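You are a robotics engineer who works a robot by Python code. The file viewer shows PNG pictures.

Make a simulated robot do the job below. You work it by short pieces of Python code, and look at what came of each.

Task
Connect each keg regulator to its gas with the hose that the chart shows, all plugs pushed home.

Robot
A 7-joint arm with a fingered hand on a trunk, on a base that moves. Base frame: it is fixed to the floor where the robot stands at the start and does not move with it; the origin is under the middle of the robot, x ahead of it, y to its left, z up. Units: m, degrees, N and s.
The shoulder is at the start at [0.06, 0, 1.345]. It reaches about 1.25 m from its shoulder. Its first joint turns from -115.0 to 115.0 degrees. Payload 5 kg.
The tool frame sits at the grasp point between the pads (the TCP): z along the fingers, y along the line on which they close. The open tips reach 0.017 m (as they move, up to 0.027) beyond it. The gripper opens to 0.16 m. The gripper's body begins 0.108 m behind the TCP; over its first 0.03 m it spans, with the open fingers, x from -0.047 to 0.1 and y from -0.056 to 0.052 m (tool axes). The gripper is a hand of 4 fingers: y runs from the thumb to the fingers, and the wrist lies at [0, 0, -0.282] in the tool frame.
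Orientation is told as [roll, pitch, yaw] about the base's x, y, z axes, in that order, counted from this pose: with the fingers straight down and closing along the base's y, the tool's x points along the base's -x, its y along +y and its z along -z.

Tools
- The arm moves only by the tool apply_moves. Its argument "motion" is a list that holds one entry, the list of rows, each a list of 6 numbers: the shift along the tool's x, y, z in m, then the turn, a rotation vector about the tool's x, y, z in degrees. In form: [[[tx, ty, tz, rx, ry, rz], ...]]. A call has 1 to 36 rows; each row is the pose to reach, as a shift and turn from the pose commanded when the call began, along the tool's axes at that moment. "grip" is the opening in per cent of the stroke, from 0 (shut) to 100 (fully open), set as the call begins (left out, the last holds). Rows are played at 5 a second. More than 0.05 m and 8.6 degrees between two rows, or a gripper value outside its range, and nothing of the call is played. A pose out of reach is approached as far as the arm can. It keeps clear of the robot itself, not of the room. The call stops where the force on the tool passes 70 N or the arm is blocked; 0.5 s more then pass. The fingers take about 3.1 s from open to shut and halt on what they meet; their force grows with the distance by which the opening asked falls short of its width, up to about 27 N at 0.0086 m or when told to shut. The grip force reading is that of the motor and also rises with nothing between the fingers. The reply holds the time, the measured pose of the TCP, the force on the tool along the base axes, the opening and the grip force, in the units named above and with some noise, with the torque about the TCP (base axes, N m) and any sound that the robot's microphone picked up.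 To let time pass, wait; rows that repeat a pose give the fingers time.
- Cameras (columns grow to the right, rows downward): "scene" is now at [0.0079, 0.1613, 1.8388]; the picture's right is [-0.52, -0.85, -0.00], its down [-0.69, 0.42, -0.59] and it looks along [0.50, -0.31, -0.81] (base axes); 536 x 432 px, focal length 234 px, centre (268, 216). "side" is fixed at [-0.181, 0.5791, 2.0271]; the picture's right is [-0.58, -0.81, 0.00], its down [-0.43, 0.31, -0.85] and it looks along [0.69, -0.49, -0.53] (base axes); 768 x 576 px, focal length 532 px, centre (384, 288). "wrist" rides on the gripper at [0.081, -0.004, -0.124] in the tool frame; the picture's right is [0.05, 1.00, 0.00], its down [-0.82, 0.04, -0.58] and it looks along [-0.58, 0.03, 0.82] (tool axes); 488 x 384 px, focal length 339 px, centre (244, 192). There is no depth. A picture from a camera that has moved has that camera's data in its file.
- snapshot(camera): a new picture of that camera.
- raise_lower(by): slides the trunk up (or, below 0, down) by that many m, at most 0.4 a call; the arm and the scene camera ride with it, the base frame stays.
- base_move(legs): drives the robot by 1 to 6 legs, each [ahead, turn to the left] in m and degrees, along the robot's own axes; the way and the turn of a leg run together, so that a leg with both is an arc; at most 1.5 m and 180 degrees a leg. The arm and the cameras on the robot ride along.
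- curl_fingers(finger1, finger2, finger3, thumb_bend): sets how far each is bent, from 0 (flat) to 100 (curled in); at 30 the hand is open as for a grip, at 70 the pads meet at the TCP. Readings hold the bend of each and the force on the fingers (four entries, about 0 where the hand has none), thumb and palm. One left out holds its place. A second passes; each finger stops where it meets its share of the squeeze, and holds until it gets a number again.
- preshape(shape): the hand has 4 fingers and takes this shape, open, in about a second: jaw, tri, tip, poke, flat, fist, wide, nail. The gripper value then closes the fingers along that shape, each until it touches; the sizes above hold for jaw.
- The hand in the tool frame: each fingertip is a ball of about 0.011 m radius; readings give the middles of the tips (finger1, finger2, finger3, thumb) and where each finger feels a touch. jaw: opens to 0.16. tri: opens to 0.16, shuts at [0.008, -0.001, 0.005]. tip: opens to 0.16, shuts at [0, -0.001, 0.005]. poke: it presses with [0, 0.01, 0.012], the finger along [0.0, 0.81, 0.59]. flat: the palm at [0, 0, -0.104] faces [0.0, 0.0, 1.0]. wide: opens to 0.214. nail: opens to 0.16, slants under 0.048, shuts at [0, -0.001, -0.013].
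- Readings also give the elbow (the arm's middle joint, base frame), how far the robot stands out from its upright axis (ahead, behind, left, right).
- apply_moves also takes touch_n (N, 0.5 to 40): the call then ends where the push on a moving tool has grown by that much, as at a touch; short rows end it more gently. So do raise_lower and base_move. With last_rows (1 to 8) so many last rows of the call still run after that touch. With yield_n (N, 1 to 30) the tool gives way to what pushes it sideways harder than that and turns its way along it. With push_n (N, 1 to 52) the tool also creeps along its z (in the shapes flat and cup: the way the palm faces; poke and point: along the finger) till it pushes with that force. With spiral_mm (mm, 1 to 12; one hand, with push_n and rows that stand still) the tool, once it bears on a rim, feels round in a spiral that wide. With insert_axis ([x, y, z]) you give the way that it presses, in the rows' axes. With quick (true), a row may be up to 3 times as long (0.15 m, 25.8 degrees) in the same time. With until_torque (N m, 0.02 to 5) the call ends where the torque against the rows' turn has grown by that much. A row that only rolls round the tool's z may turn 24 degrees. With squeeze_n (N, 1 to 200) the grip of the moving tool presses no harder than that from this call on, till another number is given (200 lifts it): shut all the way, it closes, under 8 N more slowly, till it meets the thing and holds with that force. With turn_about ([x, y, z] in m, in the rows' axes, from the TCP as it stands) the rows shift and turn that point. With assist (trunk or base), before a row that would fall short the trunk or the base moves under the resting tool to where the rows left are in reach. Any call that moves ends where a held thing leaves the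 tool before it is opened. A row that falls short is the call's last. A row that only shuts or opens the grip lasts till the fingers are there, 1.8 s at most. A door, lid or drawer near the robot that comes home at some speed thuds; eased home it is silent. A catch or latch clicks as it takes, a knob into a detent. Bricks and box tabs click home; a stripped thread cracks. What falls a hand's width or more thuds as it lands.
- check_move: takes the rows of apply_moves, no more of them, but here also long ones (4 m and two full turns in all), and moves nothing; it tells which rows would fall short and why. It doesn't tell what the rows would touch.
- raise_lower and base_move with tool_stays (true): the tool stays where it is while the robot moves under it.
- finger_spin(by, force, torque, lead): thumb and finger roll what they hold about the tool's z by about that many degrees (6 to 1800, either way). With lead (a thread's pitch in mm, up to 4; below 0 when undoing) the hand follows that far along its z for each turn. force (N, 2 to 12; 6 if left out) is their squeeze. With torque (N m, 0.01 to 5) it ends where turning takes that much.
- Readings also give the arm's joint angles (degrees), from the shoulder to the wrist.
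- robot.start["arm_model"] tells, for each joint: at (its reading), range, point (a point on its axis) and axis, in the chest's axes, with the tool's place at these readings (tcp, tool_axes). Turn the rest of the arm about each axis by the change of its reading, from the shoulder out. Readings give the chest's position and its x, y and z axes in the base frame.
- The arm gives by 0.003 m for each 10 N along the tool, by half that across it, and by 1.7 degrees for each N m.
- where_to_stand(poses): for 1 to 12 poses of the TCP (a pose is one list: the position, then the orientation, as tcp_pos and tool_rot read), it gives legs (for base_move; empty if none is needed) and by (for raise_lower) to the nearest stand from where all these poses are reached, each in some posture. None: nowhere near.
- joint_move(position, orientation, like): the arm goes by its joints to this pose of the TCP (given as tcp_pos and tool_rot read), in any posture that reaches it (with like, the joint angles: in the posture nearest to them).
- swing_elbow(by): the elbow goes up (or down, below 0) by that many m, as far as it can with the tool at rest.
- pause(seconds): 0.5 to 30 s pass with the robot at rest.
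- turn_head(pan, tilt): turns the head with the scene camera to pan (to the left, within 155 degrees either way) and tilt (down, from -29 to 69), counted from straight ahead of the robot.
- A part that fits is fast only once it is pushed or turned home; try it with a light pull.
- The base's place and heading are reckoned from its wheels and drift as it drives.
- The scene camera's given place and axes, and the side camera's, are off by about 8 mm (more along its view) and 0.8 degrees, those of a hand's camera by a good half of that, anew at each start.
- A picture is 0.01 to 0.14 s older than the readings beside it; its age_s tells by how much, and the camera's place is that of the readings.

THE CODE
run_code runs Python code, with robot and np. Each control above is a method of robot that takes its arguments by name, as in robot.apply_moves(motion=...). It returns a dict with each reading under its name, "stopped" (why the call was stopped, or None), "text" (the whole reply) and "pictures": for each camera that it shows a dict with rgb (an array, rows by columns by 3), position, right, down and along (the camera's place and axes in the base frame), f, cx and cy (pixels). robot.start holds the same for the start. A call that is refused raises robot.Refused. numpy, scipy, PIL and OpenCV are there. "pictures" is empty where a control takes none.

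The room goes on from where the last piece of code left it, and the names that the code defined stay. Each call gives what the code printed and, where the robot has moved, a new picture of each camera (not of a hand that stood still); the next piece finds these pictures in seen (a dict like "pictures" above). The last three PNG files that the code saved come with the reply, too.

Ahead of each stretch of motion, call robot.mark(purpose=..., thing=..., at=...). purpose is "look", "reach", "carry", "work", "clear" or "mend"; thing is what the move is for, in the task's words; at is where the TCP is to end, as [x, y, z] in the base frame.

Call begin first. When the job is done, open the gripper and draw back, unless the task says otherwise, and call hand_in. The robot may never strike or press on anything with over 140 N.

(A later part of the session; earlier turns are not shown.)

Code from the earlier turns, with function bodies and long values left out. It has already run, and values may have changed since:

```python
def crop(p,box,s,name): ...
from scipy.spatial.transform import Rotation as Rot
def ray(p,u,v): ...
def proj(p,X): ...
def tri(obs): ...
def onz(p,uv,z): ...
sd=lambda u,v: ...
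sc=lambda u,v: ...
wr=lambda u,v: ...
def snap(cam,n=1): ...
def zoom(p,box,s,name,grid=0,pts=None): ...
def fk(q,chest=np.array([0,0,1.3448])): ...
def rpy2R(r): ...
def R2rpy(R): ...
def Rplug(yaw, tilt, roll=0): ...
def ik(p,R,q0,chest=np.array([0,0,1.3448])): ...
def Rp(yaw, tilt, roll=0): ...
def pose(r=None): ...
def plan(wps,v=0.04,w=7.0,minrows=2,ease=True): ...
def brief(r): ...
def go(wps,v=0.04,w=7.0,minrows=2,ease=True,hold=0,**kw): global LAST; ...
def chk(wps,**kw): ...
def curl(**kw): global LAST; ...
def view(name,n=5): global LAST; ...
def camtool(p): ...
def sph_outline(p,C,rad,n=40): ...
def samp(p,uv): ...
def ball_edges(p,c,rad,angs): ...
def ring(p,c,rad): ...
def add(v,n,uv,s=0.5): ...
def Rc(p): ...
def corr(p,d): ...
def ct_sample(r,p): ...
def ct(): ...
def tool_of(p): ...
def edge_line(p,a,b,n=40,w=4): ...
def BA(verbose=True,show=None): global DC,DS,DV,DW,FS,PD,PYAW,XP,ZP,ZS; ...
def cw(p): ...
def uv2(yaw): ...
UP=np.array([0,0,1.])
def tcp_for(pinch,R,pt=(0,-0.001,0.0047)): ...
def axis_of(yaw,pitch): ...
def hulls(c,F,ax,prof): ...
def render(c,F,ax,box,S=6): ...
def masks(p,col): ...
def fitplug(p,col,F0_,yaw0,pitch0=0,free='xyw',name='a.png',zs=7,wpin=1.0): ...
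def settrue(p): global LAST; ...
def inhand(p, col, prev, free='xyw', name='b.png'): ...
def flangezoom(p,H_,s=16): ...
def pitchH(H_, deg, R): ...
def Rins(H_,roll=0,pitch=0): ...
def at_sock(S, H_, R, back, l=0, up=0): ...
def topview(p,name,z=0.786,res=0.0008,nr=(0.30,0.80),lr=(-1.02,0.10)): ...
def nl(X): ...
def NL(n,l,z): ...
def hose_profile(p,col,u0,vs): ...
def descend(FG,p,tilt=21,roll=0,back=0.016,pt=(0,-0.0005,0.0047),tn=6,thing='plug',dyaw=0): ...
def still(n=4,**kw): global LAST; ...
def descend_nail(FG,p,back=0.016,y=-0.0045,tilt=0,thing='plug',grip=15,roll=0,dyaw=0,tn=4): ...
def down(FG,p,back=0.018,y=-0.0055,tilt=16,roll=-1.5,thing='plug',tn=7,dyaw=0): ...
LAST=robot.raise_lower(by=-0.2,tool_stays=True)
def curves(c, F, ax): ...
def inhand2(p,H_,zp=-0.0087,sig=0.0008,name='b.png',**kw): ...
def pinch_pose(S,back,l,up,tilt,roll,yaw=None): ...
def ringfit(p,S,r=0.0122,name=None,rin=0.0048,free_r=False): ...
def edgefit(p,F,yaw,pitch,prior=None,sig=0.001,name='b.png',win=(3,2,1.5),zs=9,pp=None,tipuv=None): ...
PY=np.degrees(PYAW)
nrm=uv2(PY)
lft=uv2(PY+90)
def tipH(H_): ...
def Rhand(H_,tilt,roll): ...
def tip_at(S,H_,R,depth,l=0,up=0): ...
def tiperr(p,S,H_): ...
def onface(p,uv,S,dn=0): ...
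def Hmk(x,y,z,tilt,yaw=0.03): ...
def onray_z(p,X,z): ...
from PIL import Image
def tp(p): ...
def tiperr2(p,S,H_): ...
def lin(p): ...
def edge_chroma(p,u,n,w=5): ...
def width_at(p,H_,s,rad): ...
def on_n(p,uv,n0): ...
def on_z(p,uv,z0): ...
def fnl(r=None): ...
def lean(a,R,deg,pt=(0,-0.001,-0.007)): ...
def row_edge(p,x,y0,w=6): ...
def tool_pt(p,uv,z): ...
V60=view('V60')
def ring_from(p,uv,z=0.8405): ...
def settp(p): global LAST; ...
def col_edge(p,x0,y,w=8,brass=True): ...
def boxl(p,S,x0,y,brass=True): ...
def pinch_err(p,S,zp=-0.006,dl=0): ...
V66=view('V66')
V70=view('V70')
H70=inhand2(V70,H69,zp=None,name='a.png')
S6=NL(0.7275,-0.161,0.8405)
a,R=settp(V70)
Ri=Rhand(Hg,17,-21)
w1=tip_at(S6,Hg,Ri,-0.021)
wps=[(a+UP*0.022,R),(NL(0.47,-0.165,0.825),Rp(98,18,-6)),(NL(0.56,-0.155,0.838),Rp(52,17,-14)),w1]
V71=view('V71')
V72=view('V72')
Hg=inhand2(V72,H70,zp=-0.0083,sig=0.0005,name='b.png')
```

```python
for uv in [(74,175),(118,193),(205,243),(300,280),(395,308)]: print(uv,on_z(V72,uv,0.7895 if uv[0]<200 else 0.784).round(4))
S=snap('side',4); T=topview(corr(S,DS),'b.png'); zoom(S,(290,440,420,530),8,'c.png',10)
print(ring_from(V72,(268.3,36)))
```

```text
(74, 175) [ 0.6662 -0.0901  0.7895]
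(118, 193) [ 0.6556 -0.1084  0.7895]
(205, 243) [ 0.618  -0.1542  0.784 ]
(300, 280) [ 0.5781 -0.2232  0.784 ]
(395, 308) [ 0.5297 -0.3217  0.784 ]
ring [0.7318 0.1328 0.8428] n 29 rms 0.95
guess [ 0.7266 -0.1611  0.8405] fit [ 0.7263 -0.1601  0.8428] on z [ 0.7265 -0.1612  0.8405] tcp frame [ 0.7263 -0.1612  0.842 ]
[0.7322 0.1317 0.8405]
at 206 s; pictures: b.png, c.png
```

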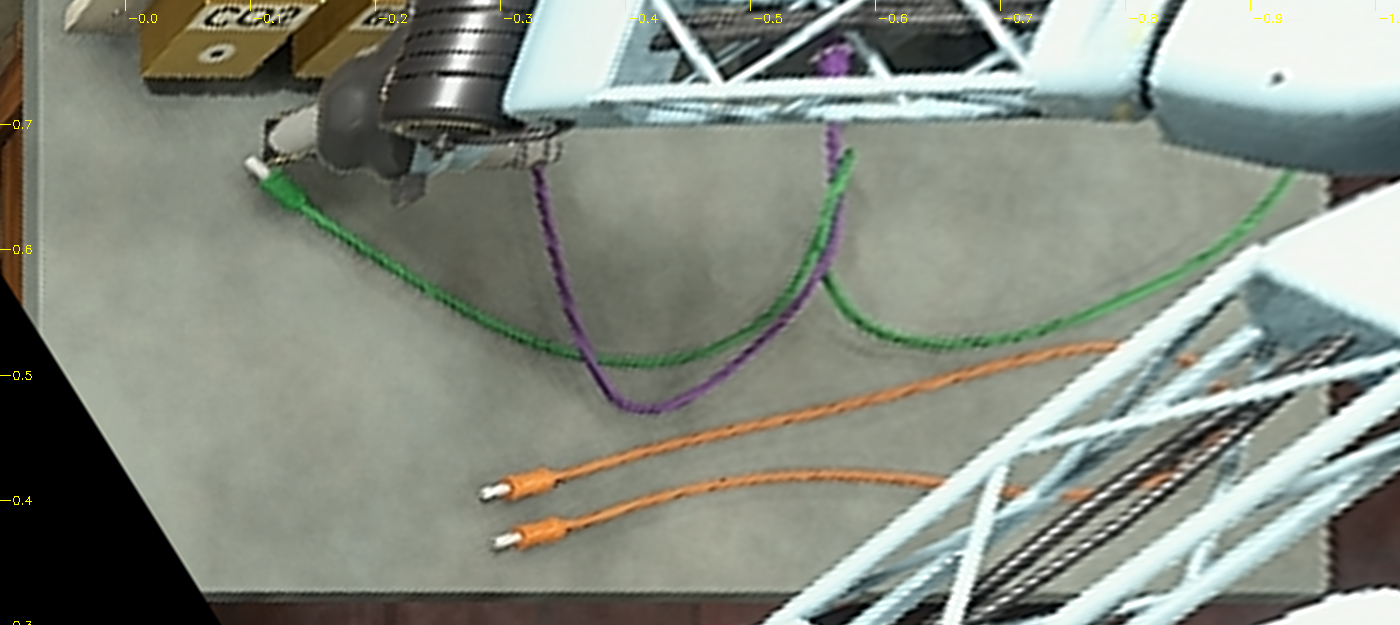

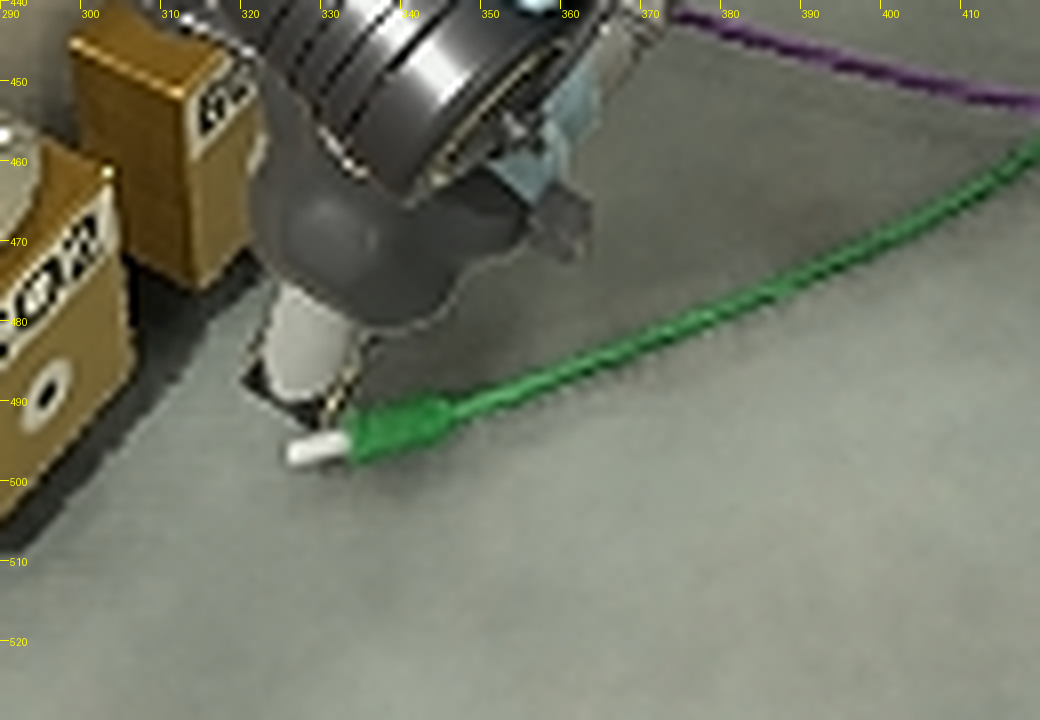

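```python
TIPS_OPEN=np.array([[0.03,0.124,-0.015],[0,0.024,-0.012],[-0.03,0.125,-0.015],[0,-0.025,-0.0138]])
EXTRA=np.array([[0.1,-0.004,-0.133],[0,-0.095,-0.065],[0,-0.05,-0.022]])
def sweep_report(wps,pts=None,**kw):
    p0,Ra=pose(); rows=np.array(plan(wps,**kw)); pts=np.vstack([TIPS_OPEN,EXTRA]) if pts is None else pts
    for r in rows:
        p=p0+Ra@r[:3]; R=Ra@Rot.from_rotvec(r[3:],degrees=True).as_matrix()
        print(' '.join(str(np.round(nl(p+R@q)*1000).astype(int)) for q in pts))
a,R=settp(V72)
Rk=Rp(PY+70,18,5); f3=TIPS_OPEN[2]
P0=NL(0.668,-0.138,0.7805+0.0135)-Rk@f3
Rk2=Rp(PY+76,18,5); P1=NL(0.588,-0.105,0.7805+0.0135)-Rk2@f3
wps=[(NL(0.635,-0.15,0.84),Rp(PY+8,18,-17)),(NL(0.58,-0.105,0.845),Rp(PY+40,18,-6)),(P0+UP*0.028,Rk),(P0,Rk)]
print(nl(P0),nl(P1))
sweep_report(wps,TIPS_OPEN[[0,2]].tolist()+[EXTRA[0]],v=0.025,w=6)
chk(wps+[(P1,Rk2)],v=0.03,w=7)
```

```text
[ 0.5619 -0.0641  0.7999] [ 0.4748 -0.0426  0.7999]
[ 689 -270  896] [ 631 -279  879] [ 717 -104  977]
[ 679 -263  899] [ 623 -274  882] [696 -97 985]
[ 673 -253  898] [ 618 -270  881] [674 -90 991]
[ 671 -243  896] [ 617 -264  878] [658 -83 993]
[ 670 -231  893] [ 619 -256  876] [644 -76 995]
[ 671 -217  890] [ 622 -247  872] [632 -69 997]
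[ 673 -203  886] [ 626 -237  869] [621 -63 999]
[ 675 -189  883] [ 632 -226  865] [ 612  -57 1001]
[ 678 -173  879] [ 638 -214  861] [ 605  -50 1001]
[ 680 -154  873] [ 643 -199  855] [ 600  -42 1000]
[ 682 -135  867] [ 649 -182  849] [596 -32 998]
[ 684 -115  859] [ 655 -165  841] [592 -24 995]
[686 -98 850] [ 662 -149  832] [590 -18 990]
[688 -85 840] [ 668 -138  821] [590 -17 985]
[688 -85 823] [ 668 -138  804] [590 -17 967]
[688 -85 813] [ 668 -138  794] [590 -17 957]
every row is in reach
fingertips at the last pose, as now bent (base frame): [[0.514, 0.184, 0.798], [0.461, 0.139, 0.818], [0.569, 0.131, 0.785], [0.443, 0.137, 0.818]]
at 206 s; pictures: scene, wrist, side
```

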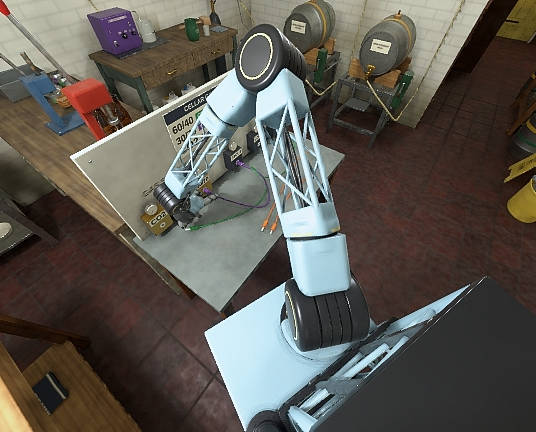

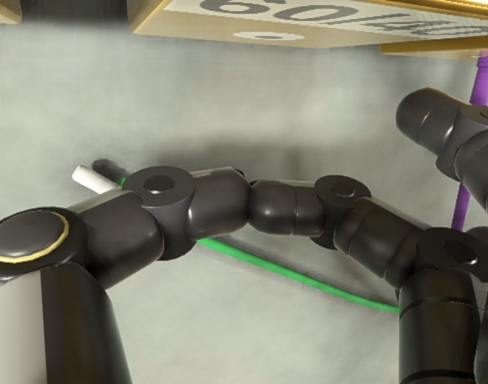

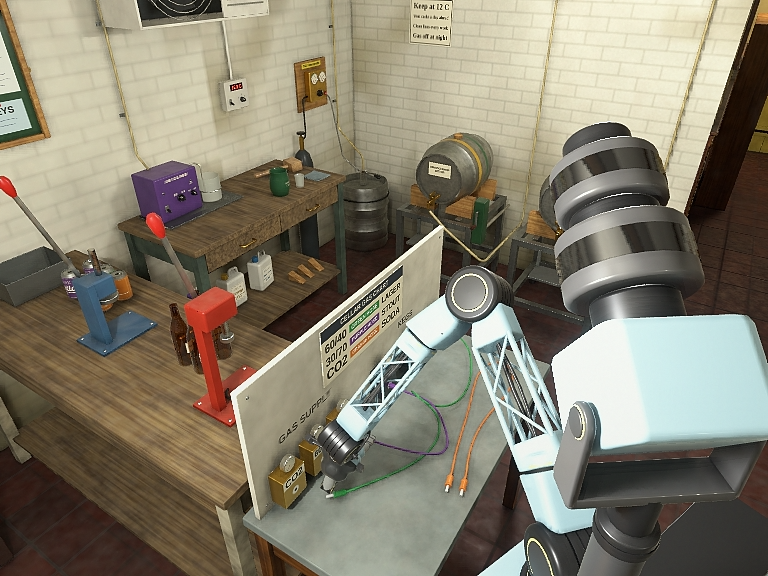

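```python
robot.mark(purpose='mend',thing='dropped green hose plug',at=[float(x) for x in P0])
go(wps[:3],v=0.025,w=6,grip=16)
tips=np.array(LAST['fingertips']); a,R=pose(); print([nl(a+R@t).round(4) for t in tips])
S=snap('side',4); zoom(S,(290,440,420,530),8,'c.png',10)
```

```text
stopped None | time 209.5 | tcp_pos [0.5421, 0.1592, 0.8265] | tool_rot [-5.8, 17.5, -89.0] | wrist_force [-0.8, 0.7, -0.2] | wrist_torque [-0.01, 0.01, 0.03] | gripper_width 0.0247 | finger_force 0.1 | bend [1.0, 69.0, 2.0, 54.0] | finger forces [0.0, 0.0, 0.1, 0.1, 0.0, 0.0] | fingertips [[0.0295, 0.1251, -0.0154], [-0.0003, 0.0233, -0.012], [-0.0299, 0.1239, -0.0146], [0.0004, -0.0251, -0.0133]] | joint angles [42.0, 62.5, 63.4, 125.1, 117.7, -40.0, -120.6] | 
[array([ 0.6887, -0.0837,  0.8379]), array([ 0.583 , -0.0744,  0.8356]), array([ 0.6666, -0.1357,  0.8194]), array([ 0.538 , -0.0578,  0.8417])]
at 210 s; pictures: scene, wrist, side, c.png
```

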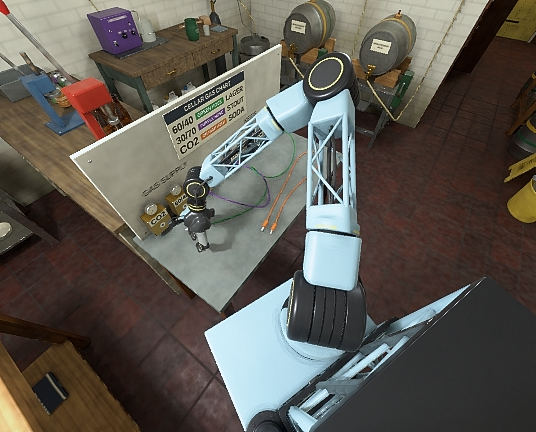

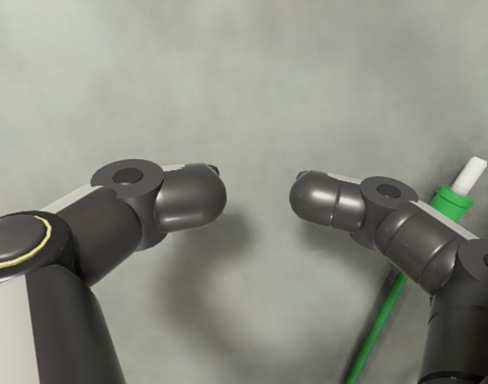

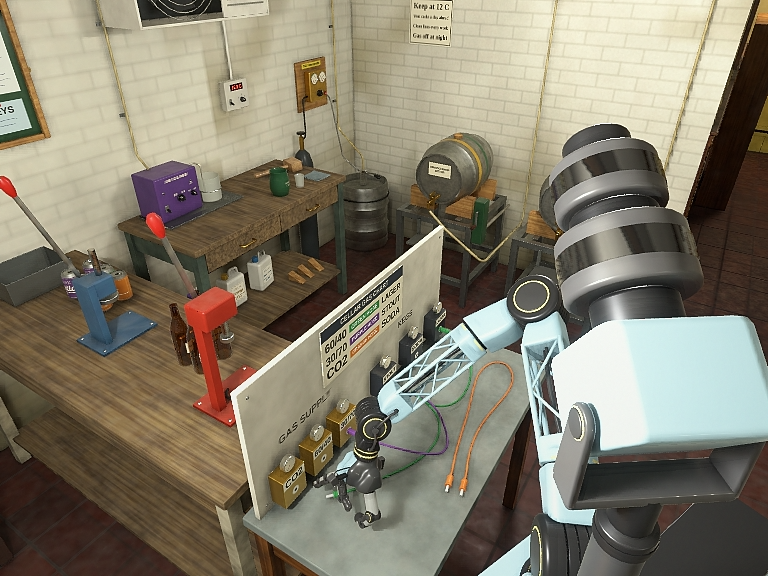

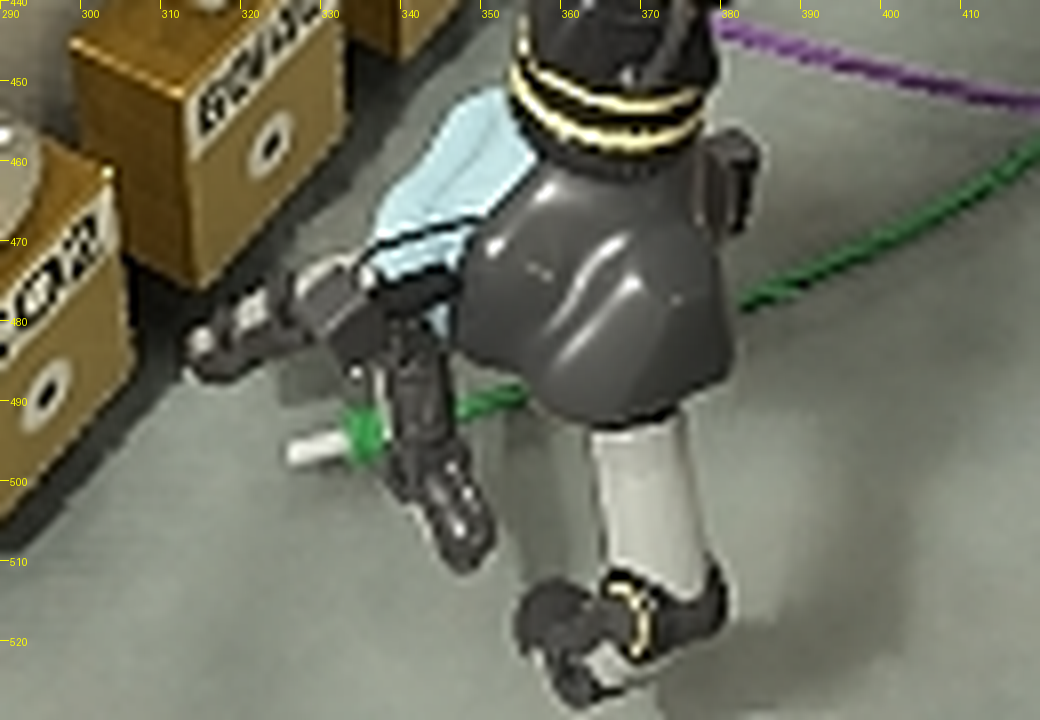

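```python
V73=view('V73')
F=fitplug(V73,'g',NL(0.656,-0.108,0.7895),79,0.5,name='a.png'); print(F,nl(F[0]))
a,R=settp(V73); f3=np.array(LAST['fingertips'][2])
body=F[0]-uv2(F[1])*0.016; nn=uv2(F[1]-90)
print('f3 rel body',(a+R@f3-body)@nn,(a+R@f3-body)@uv2(F[1]))
land=body+nn*0.026; land[2]=0.7805+0.0135
P0=land-Rk@f3; P1=land-nrm*0.088+lft*0.034-Rk2@f3
print(nl(P0),nl(P1))
robot.mark(purpose='mend',thing='dropped green hose plug (rake it clear of the regulators)',at=[float(x) for x in P1])
go([(P0+UP*0.012,Rk),(P0,Rk)],v=0.007,ease=False,touch_n=4)
a,R=pose(); print(nl(a+R@f3))
```

```text
(array([0.6509, 0.1528, 0.7895]), np.float64(72.99881983332385), np.float64(0.5)) [ 0.6594 -0.1104  0.7895]
f3 rel body 0.022036062894281273 0.0010262855476496273
[ 0.5641 -0.0661  0.8002] [ 0.469  -0.0434  0.8002]
stopped None | time 211.0 | tcp_pos [0.5456, 0.1566, 0.8] | tool_rot [-5.5, 18.1, -88.8] | wrist_force [-0.5, 0.0, -1.0] | wrist_torque [-0.01, 0.03, 0.02] | gripper_width 0.0247 | finger_force 0.0 | bend [1.0, 69.0, 2.0, 54.0] | finger forces [0.1, 0.0, 0.0, 0.0, 0.1, 0.0] | fingertips [[0.0295, 0.1251, -0.0154], [-0.0003, 0.0233, -0.012], [-0.0299, 0.1239, -0.0146], [0.0004, -0.0251, -0.0133]] | joint angles [41.0, 64.6, 60.7, 124.3, 114.7, -38.1, -120.1] | 
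[ 0.6691 -0.1392  0.7932]
at 211 s; pictures: scene, wrist, side, a.png
```

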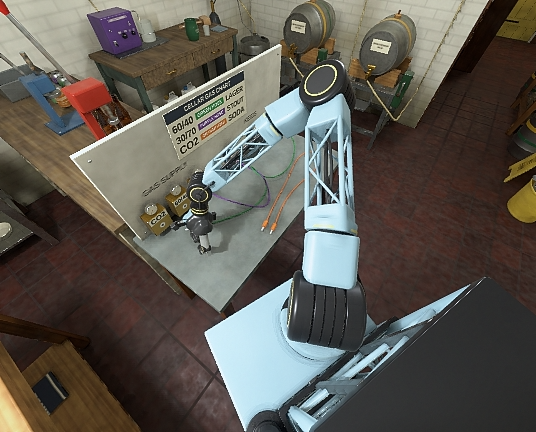

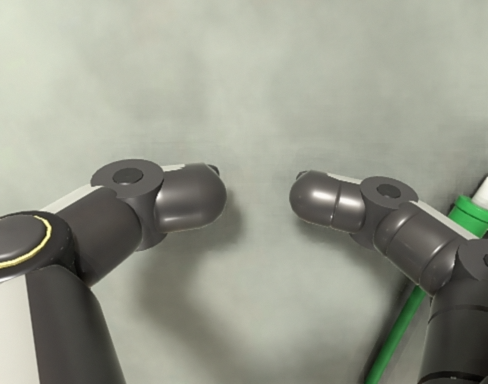

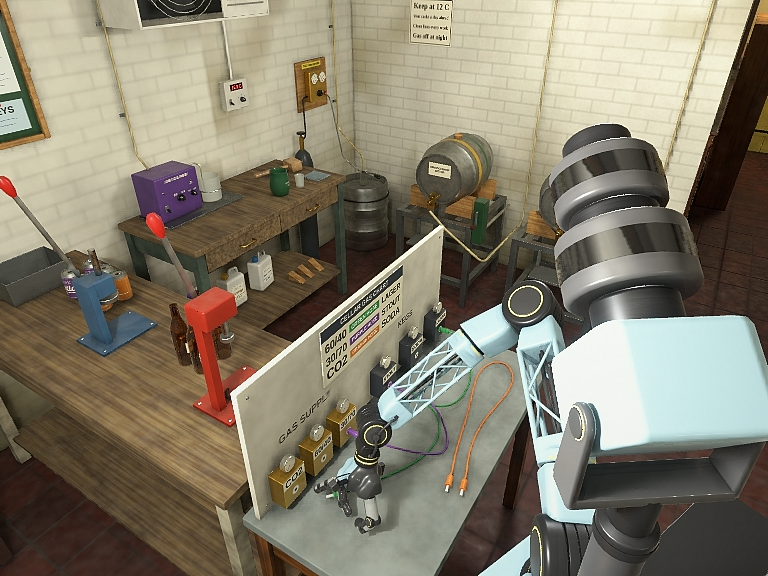

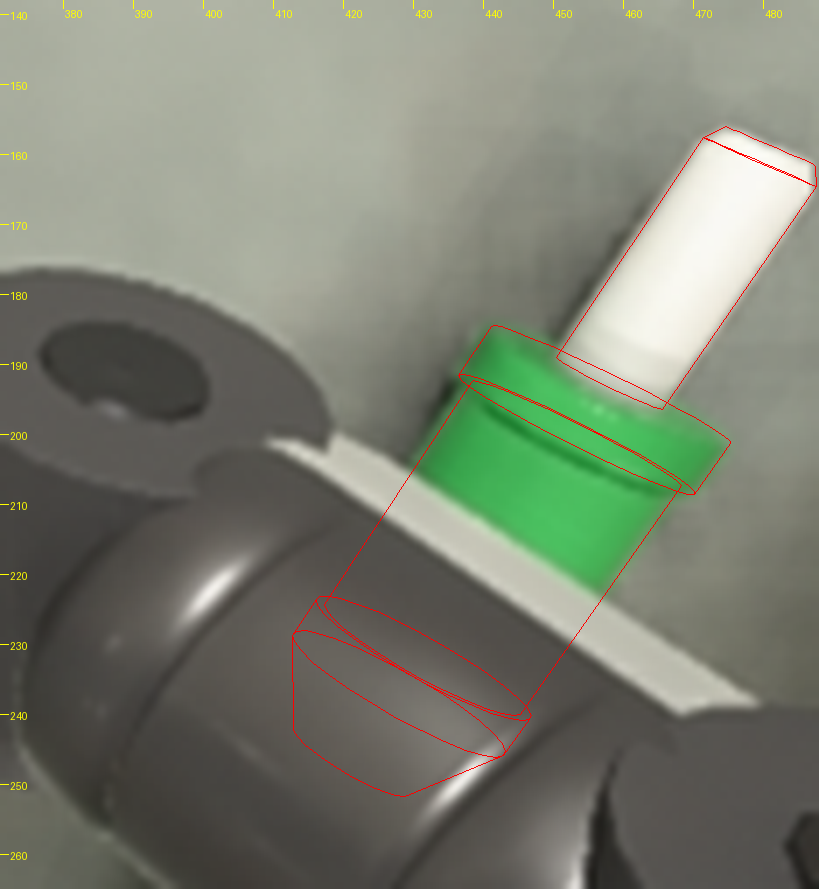

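```python
Rm=Rp(PY+73,18,5)
wps=[(land-nrm*0.042+lft*0.026-Rm@f3,Rm),(land-nrm*0.094+lft*0.040-Rk2@f3,Rk2)]
go(wps,v=0.012,w=4)
V74=view('V74')
a,R=pose(); print(nl(a+R@f3))
S=snap('side',4); zoom(S,(300,450,430,550),8,'c.png',10)
zoom(V74,(300,120,488,384),3,'a.png',20)
```

```text
stopped None | time 213.7 | tcp_pos [0.4429, 0.1434, 0.8004] | tool_rot [-4.6, 17.7, -83.0] | wrist_force [0.8, 0.1, 2.3] | wrist_torque [-0.1, -0.39, 0.0] | gripper_width 0.0254 | finger_force 0.1 | bend [1.0, 69.0, 1.0, 54.0] | finger forces [0.0, 0.0, 3.2, 0.0, 0.0, 0.0] | fingertips [[0.0295, 0.1251, -0.0154], [-0.0003, 0.0233, -0.012], [-0.0297, 0.124, -0.0146], [0.0004, -0.0251, -0.0133]] | joint angles [42.6, 59.2, 58.1, 137.9, 105.7, -31.2, -113.5] | 
  >> touch: [-, -, [-0.0321, 0.1111, -0.0143], -]
[ 0.5758 -0.1013  0.7957]
at 214 s; pictures: scene, wrist, side, c.png, a.png
```

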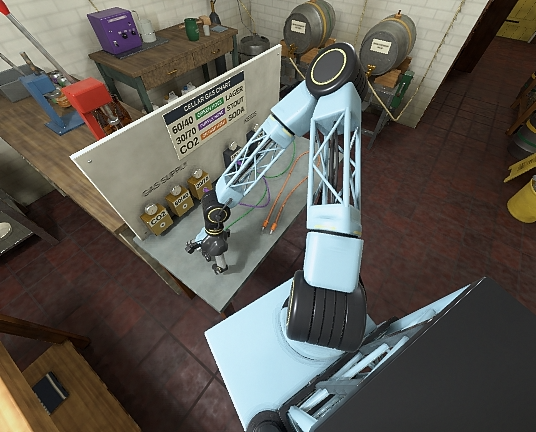

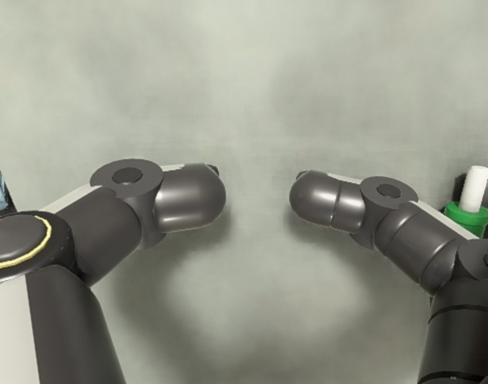

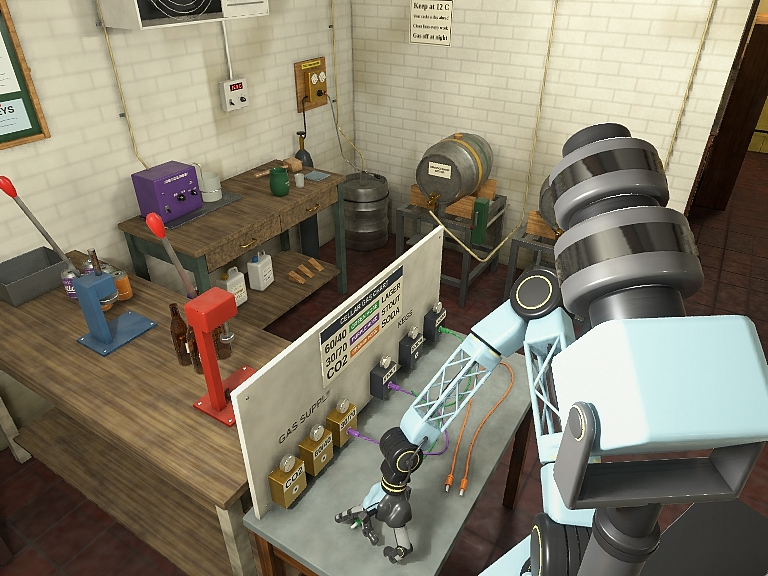

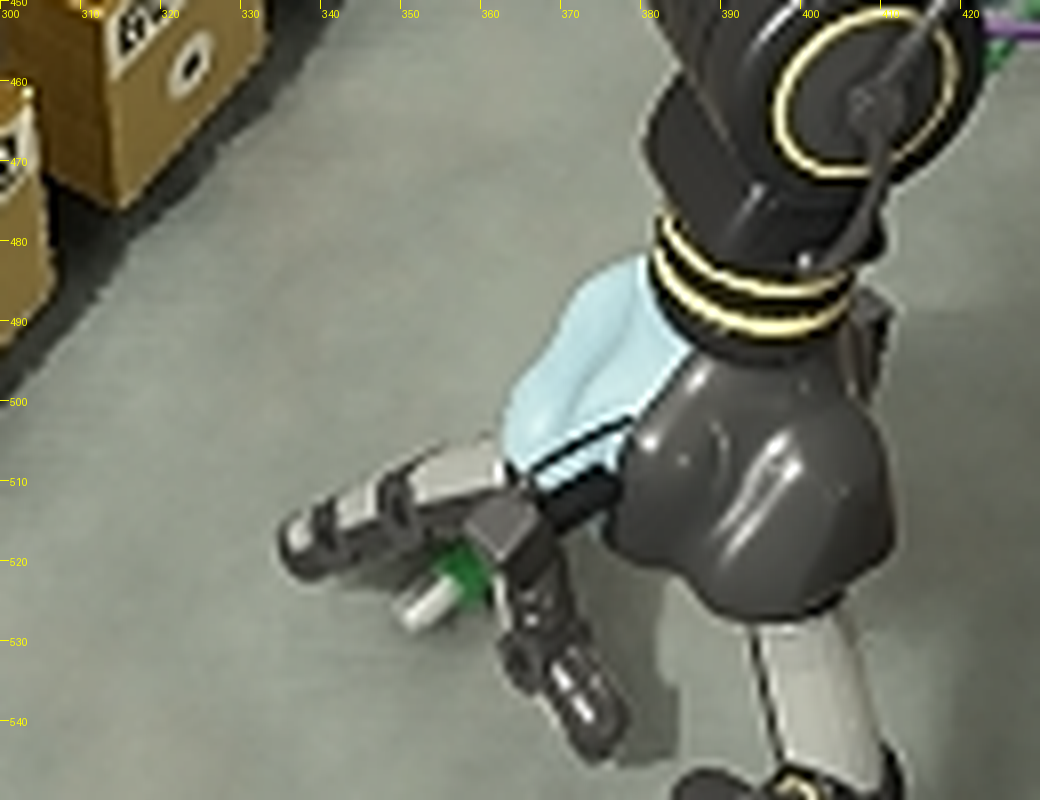

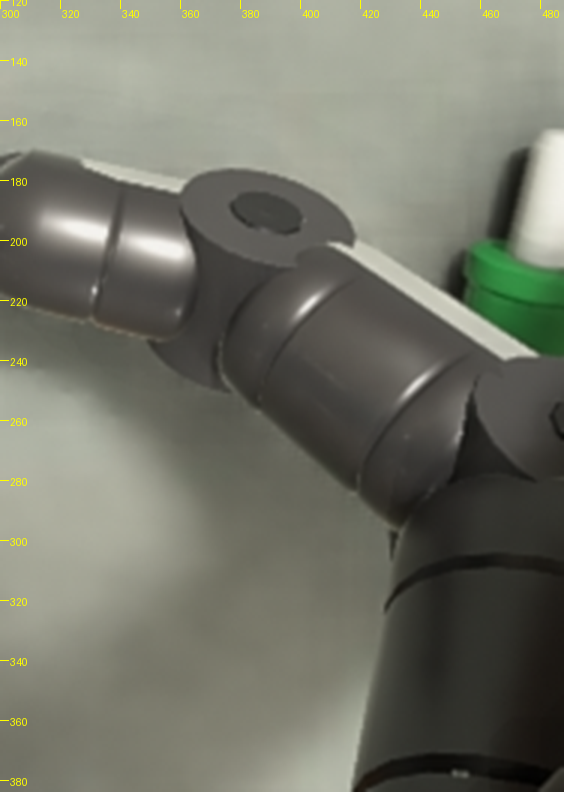

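```python
F=fitplug(V74,'g',NL(*on_z(V74,(476,207),0.7895)),99,0.5,name='a.png'); print(F,nl(F[0]))
FG=(F[0]+nrm*0.005,F[1]-2,0.5)
a,R=settp(V74)
Rg=Rp(FG[1],21,-3); G=FG[0]-uv2(FG[1])*0.02; G[2]=0.7935; T=tcp_for(G,Rg,(0,-0.0045,-0.0135))+UP*0.036
wps=[(a+nrm*0.012+UP*0.012,R),(a+nrm*0.04+UP*0.026-lft*0.012,Rp(FG[1],19.5,1)),(T,Rg)]
print(nl(T)); sweep_report(wps,TIPS_OPEN[[0,2,1]],v=0.018,w=5)
robot.mark(purpose='reach',thing='green hose, second plug',at=[float(x) for x in T])
go(wps,v=0.018,w=5)
V75=view('V75')
F=fitplug(V75,'g',FG[0],FG[1],0.5,name='a.png'); F=fitplug(V75,'g',F[0],F[1],0.5,name='a.png'); print(F,nl(F[0]))
```

```text
(array([0.5497, 0.1486, 0.7895]), np.float64(97.19294985014521), np.float64(0.5)) [ 0.5644 -0.0751  0.7895]
[ 0.5698 -0.0911  0.8171]
[595 -46 819] [ 580 -101  801] [491 -48 815]
[603 -47 827] [ 589 -102  809] [499 -48 823]
[615 -55 840] [ 599 -110  820] [511 -54 832]
[628 -65 848] [ 611 -119  828] [524 -61 838]
[641 -71 850] [ 625 -126  830] [537 -67 838]
[654 -79 852] [ 638 -133  831] [550 -75 838]
[667 -87 852] [ 651 -141  831] [563 -83 837]
[679 -96 851] [ 664 -150  830] [576 -92 834]
[ 689 -103  850] [ 674 -157  828] [586 -99 831]
[ 693 -106  848] [ 679 -161  827] [ 591 -102  830]
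stopped None | time 216.6 | tcp_pos [0.561, 0.1373, 0.8156] | tool_rot [2.8, 21.1, -83.4] | wrist_force [0.2, -0.6, -0.2] | wrist_torque [-0.01, 0.01, 0.01] | gripper_width 0.0254 | finger_force 0.1 | bend [1.0, 69.0, 2.0, 54.0] | finger forces [0.1, 0.1, 0.0, 0.1, 0.1, 0.1] | fingertips [[0.0295, 0.1251, -0.0154], [-0.0003, 0.0233, -0.012], [-0.0301, 0.1243, -0.0149], [0.0004, -0.0251, -0.0133]] | joint angles [46.0, 62.7, 61.5, 127.3, 109.2, -32.3, -123.0] | 
(array([0.5424, 0.1471, 0.7895]), np.float64(101.85250640848943), np.float64(0.5)) [ 0.5572 -0.0737  0.7895]
at 217 s; pictures: scene, wrist, side, a.png
```

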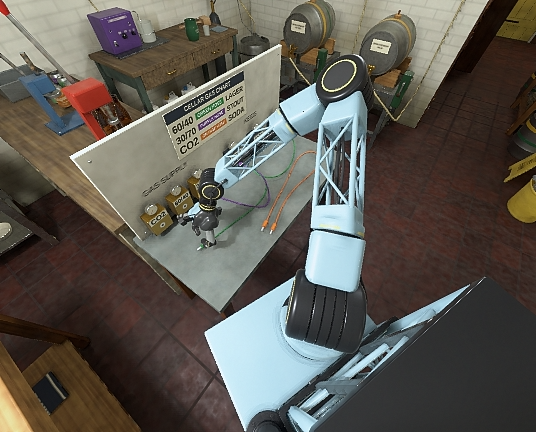

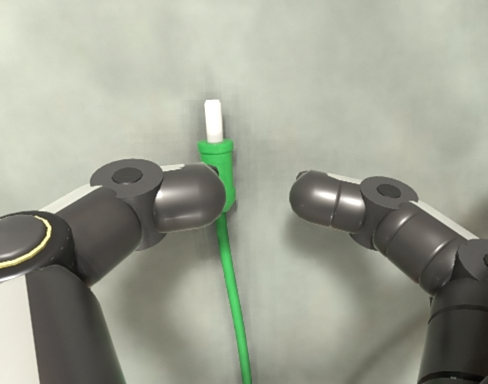

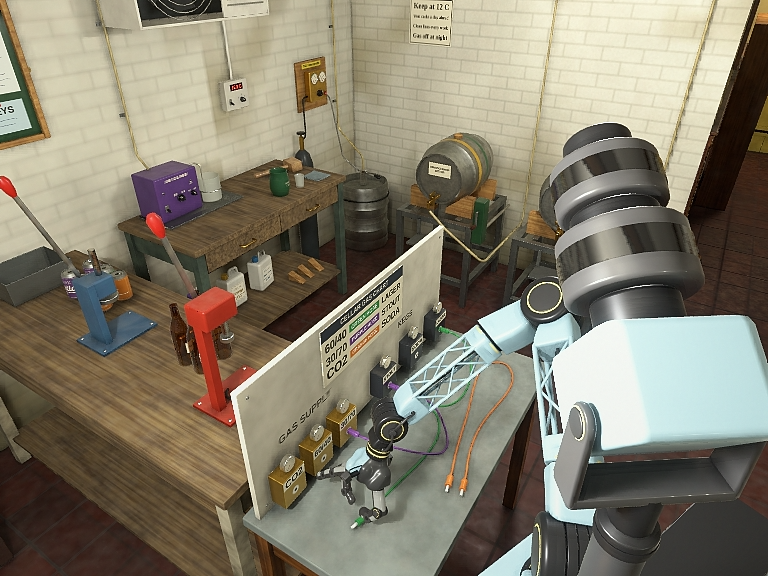

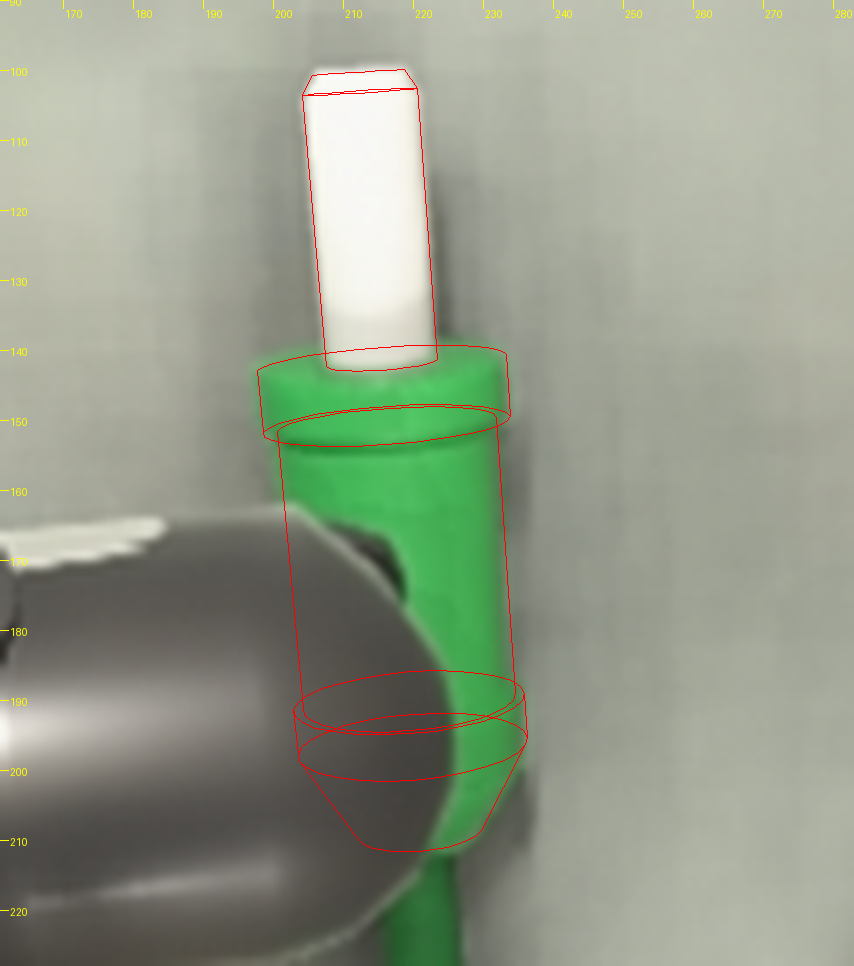

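```python
FG=F
a,R=settp(V75); off=a-tool_of(V75)[0]; print(off)
Rg=Rp(FG[1],20.5,-3); G=FG[0]+off*np.array([1,1,0])-uv2(FG[1])*0.019; G[2]=0.7935; T=tcp_for(G,Rg,(0,-0.004,-0.0135))
robot.mark(purpose='reach',thing='green hose, second plug',at=[float(x) for x in T])
go([(T+UP*0.022,Rg),(T-UP*0.008,Rg)],v=0.0045,touch_n=7,ease=False)
V76=view('V76'); a,R=tool_of(V76)
F=fitplug(V76,'g',FG[0],FG[1],0.5,name='a.png'); print(F,nl(F[0]),R.T@(F[0]-a),R.T@axis_of(F[1],F[2]))
```

```text
[-0.0011  0.0002 -0.0008]
stopped stopped in row 11: the force on the tool changed by as much as was asked; the commanded pose now lies on the row's line, as far along as the tool got | time 219.5 | tcp_pos [0.5472, 0.1329, 0.7814] | tool_rot [3.0, 20.4, -77.3] | wrist_force [-0.1, -1.0, 3.9] | wrist_torque [-0.05, 0.11, -0.01] | gripper_width 0.0256 | finger_force 0.1 | bend [1.0, 69.0, 1.0, 54.0] | finger forces [0.0, 0.1, 0.0, 0.1, 4.1, 0.0] | fingertips [[0.0295, 0.1251, -0.0154], [-0.0003, 0.0233, -0.012], [-0.03, 0.1241, -0.0148], [0.0004, -0.0251, -0.0133]] | joint angles [44.7, 65.7, 58.5, 127.1, 105.9, -32.2, -127.6] | 
  >> touch: [-, -, -, [-0.0084, -0.0236, -0.0034]]
  >> stopped in row 11: the force on the tool changed by as much as was asked; the commanded pose now lies on the row's line, as far along as the tool got
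(array([0.5409, 0.1471, 0.7895]), np.float64(100.78135095873724), np.float64(0.5)) [ 0.5558 -0.0731  0.7895] [ 0.017  -0.0031 -0.0035] [0.9393 0.0158 0.3428]
at 219 s; pictures: scene, wrist, side, a.png
```

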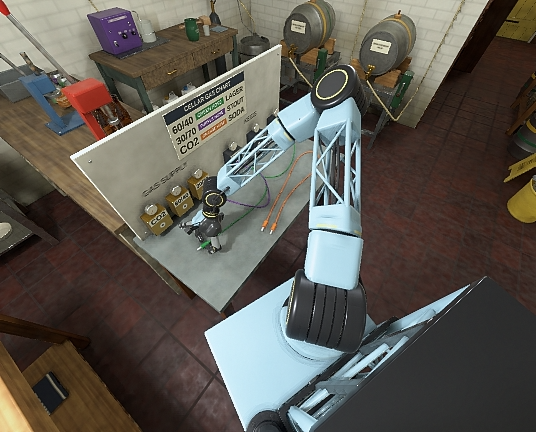

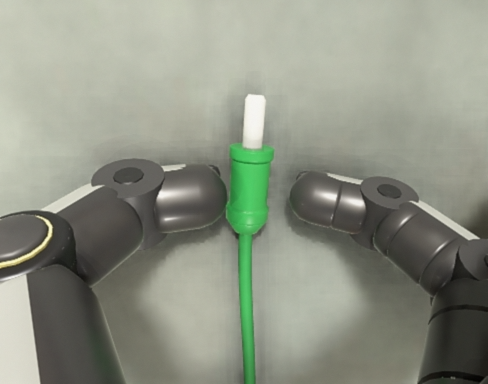

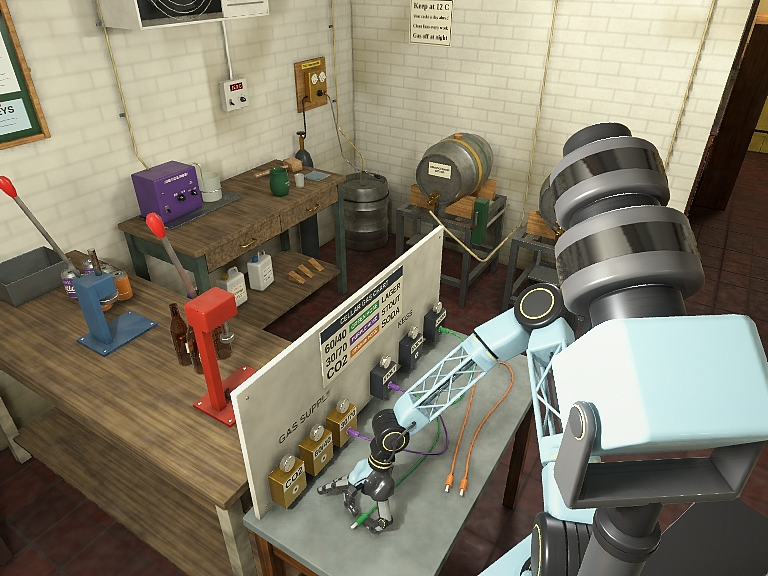

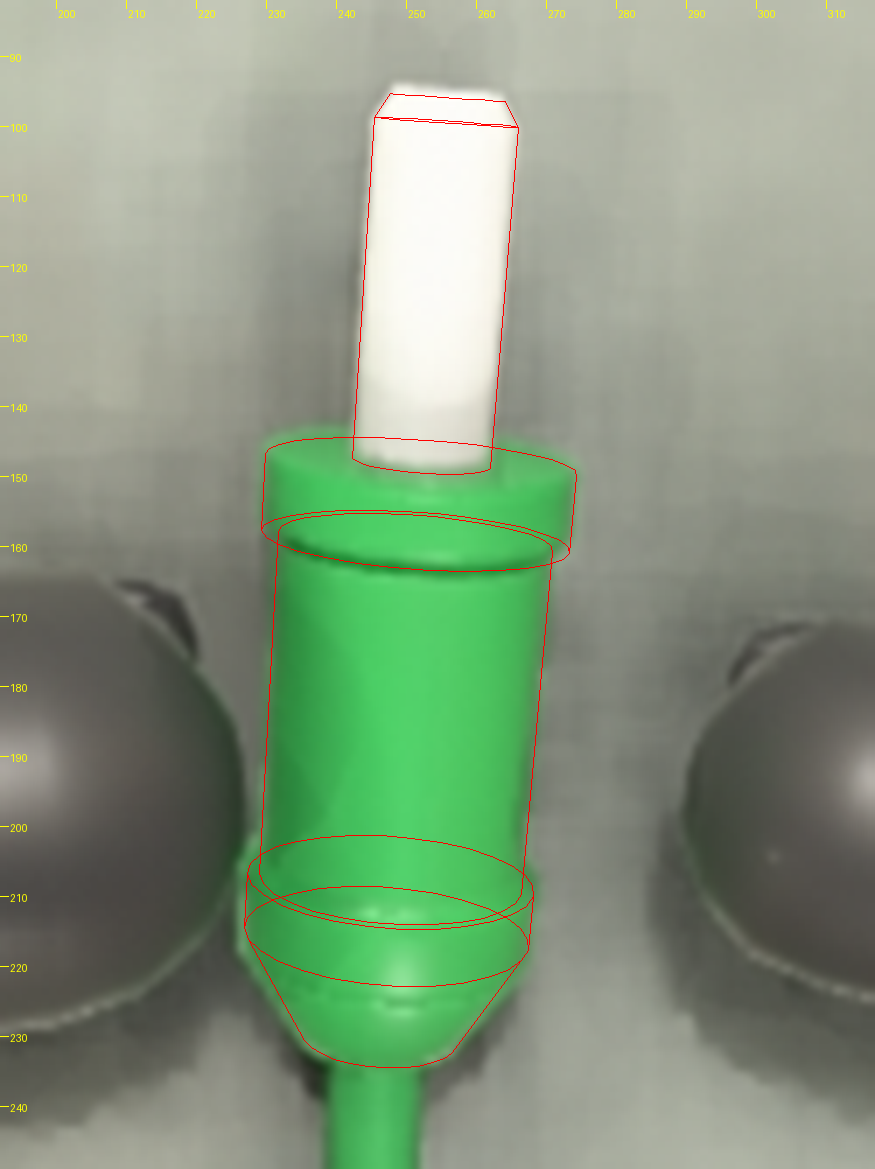

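```python
settp(V76)
still(7,grip=0,push_n=3)
V77=view('V77')
H77=inhand2(V77,Hmk(0.0172,-0.0008,-0.0035,19),zp=None,name=None)
curl(finger1=44)
V78=view('V78')
H78=inhand2(V78,H77,zp=None,name='a.png')
ims=[zoom(v,(180,80,330,250),4,None,20) for v in (V77,V78)]
W=Image.new('RGB',(sum(i.width for i in ims),ims[0].height)); x=0
for i in ims: W.paste(i,(x,0)); x+=i.width
W.save('b.png')
```

```text
stopped None | time 221.7 | tcp_pos [0.549, 0.1321, 0.7822] | tool_rot [4.2, 20.2, -76.8] | wrist_force [1.5, -1.4, 4.7] | wrist_torque [-0.05, -0.63, -0.03] | gripper_width 0.0103 | finger_force 27.2 | bend [26.0, 73.0, 8.0, 57.0] | finger forces [0.0, 20.5, 5.2, 0.1, 22.4, 0.1] | fingertips [[0.0298, 0.0966, 0.0038], [-0.0009, 0.0137, -0.0119], [-0.0306, 0.1167, -0.008], [-0.0004, -0.0182, -0.0145]] | joint angles [44.6, 65.0, 58.1, 127.7, 104.1, -31.0, -126.3] | 
  >> mean force: [1.56, -0.01, 3.82]
  >> touch: [-, [-0.0018, 0.0075, -0.0099], [-0.0333, 0.1174, -0.0002], [0.0004, -0.0092, -0.013]]
edgefit [0.5443 0.1468 0.7919] [100.8   2.9] sd [0.1  0.07 0.58 0.27 0.52] rms 1.34 n 44
  in hand [ 0.0169 -0.0008 -0.0034] [0.954  0.0214 0.299 ] tilt 17.4 at pinch [ 0.     -0.0012 -0.0086] tip [ 0.0362 -0.0004  0.0027]
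stopped None | time 222.6 | tcp_pos [0.549, 0.1321, 0.7823] | tool_rot [4.2, 20.2, -76.8] | wrist_force [1.3, -0.5, 4.2] | wrist_torque [-0.05, -0.61, -0.01] | gripper_width 0.0899 | finger_force 23.9 | bend [35.0, 73.0, 8.0, 57.0] | finger forces [0.0, 20.6, 4.9, 0.0, 22.5, 0.0] | fingertips [[0.0304, 0.0791, 0.0081], [-0.0009, 0.0137, -0.0119], [-0.0306, 0.1167, -0.008], [-0.0004, -0.0182, -0.0145]] | joint angles [44.6, 65.0, 58.1, 127.7, 104.1, -31.0, -126.2] | 
  >> mean force: [1.0, 0.02, 4.88]
  >> touch: [-, [-0.0011, 0.0081, -0.0096], [-0.0326, 0.1163, 0.0006], [0.0001, -0.0088, -0.0127]]
edgefit [0.5443 0.1468 0.7921] [100.7   3. ] sd [0.1  0.07 0.59 0.28 0.51] rms 1.15 n 43
  in hand [ 0.0169 -0.0009 -0.0035] [0.9544 0.0221 0.2977] tilt 17.3 at pinch [ 0.     -0.0012 -0.0087] tip [ 0.0363 -0.0004  0.0026]
at 223 s; pictures: scene, wrist, side, a.png, b.png
```

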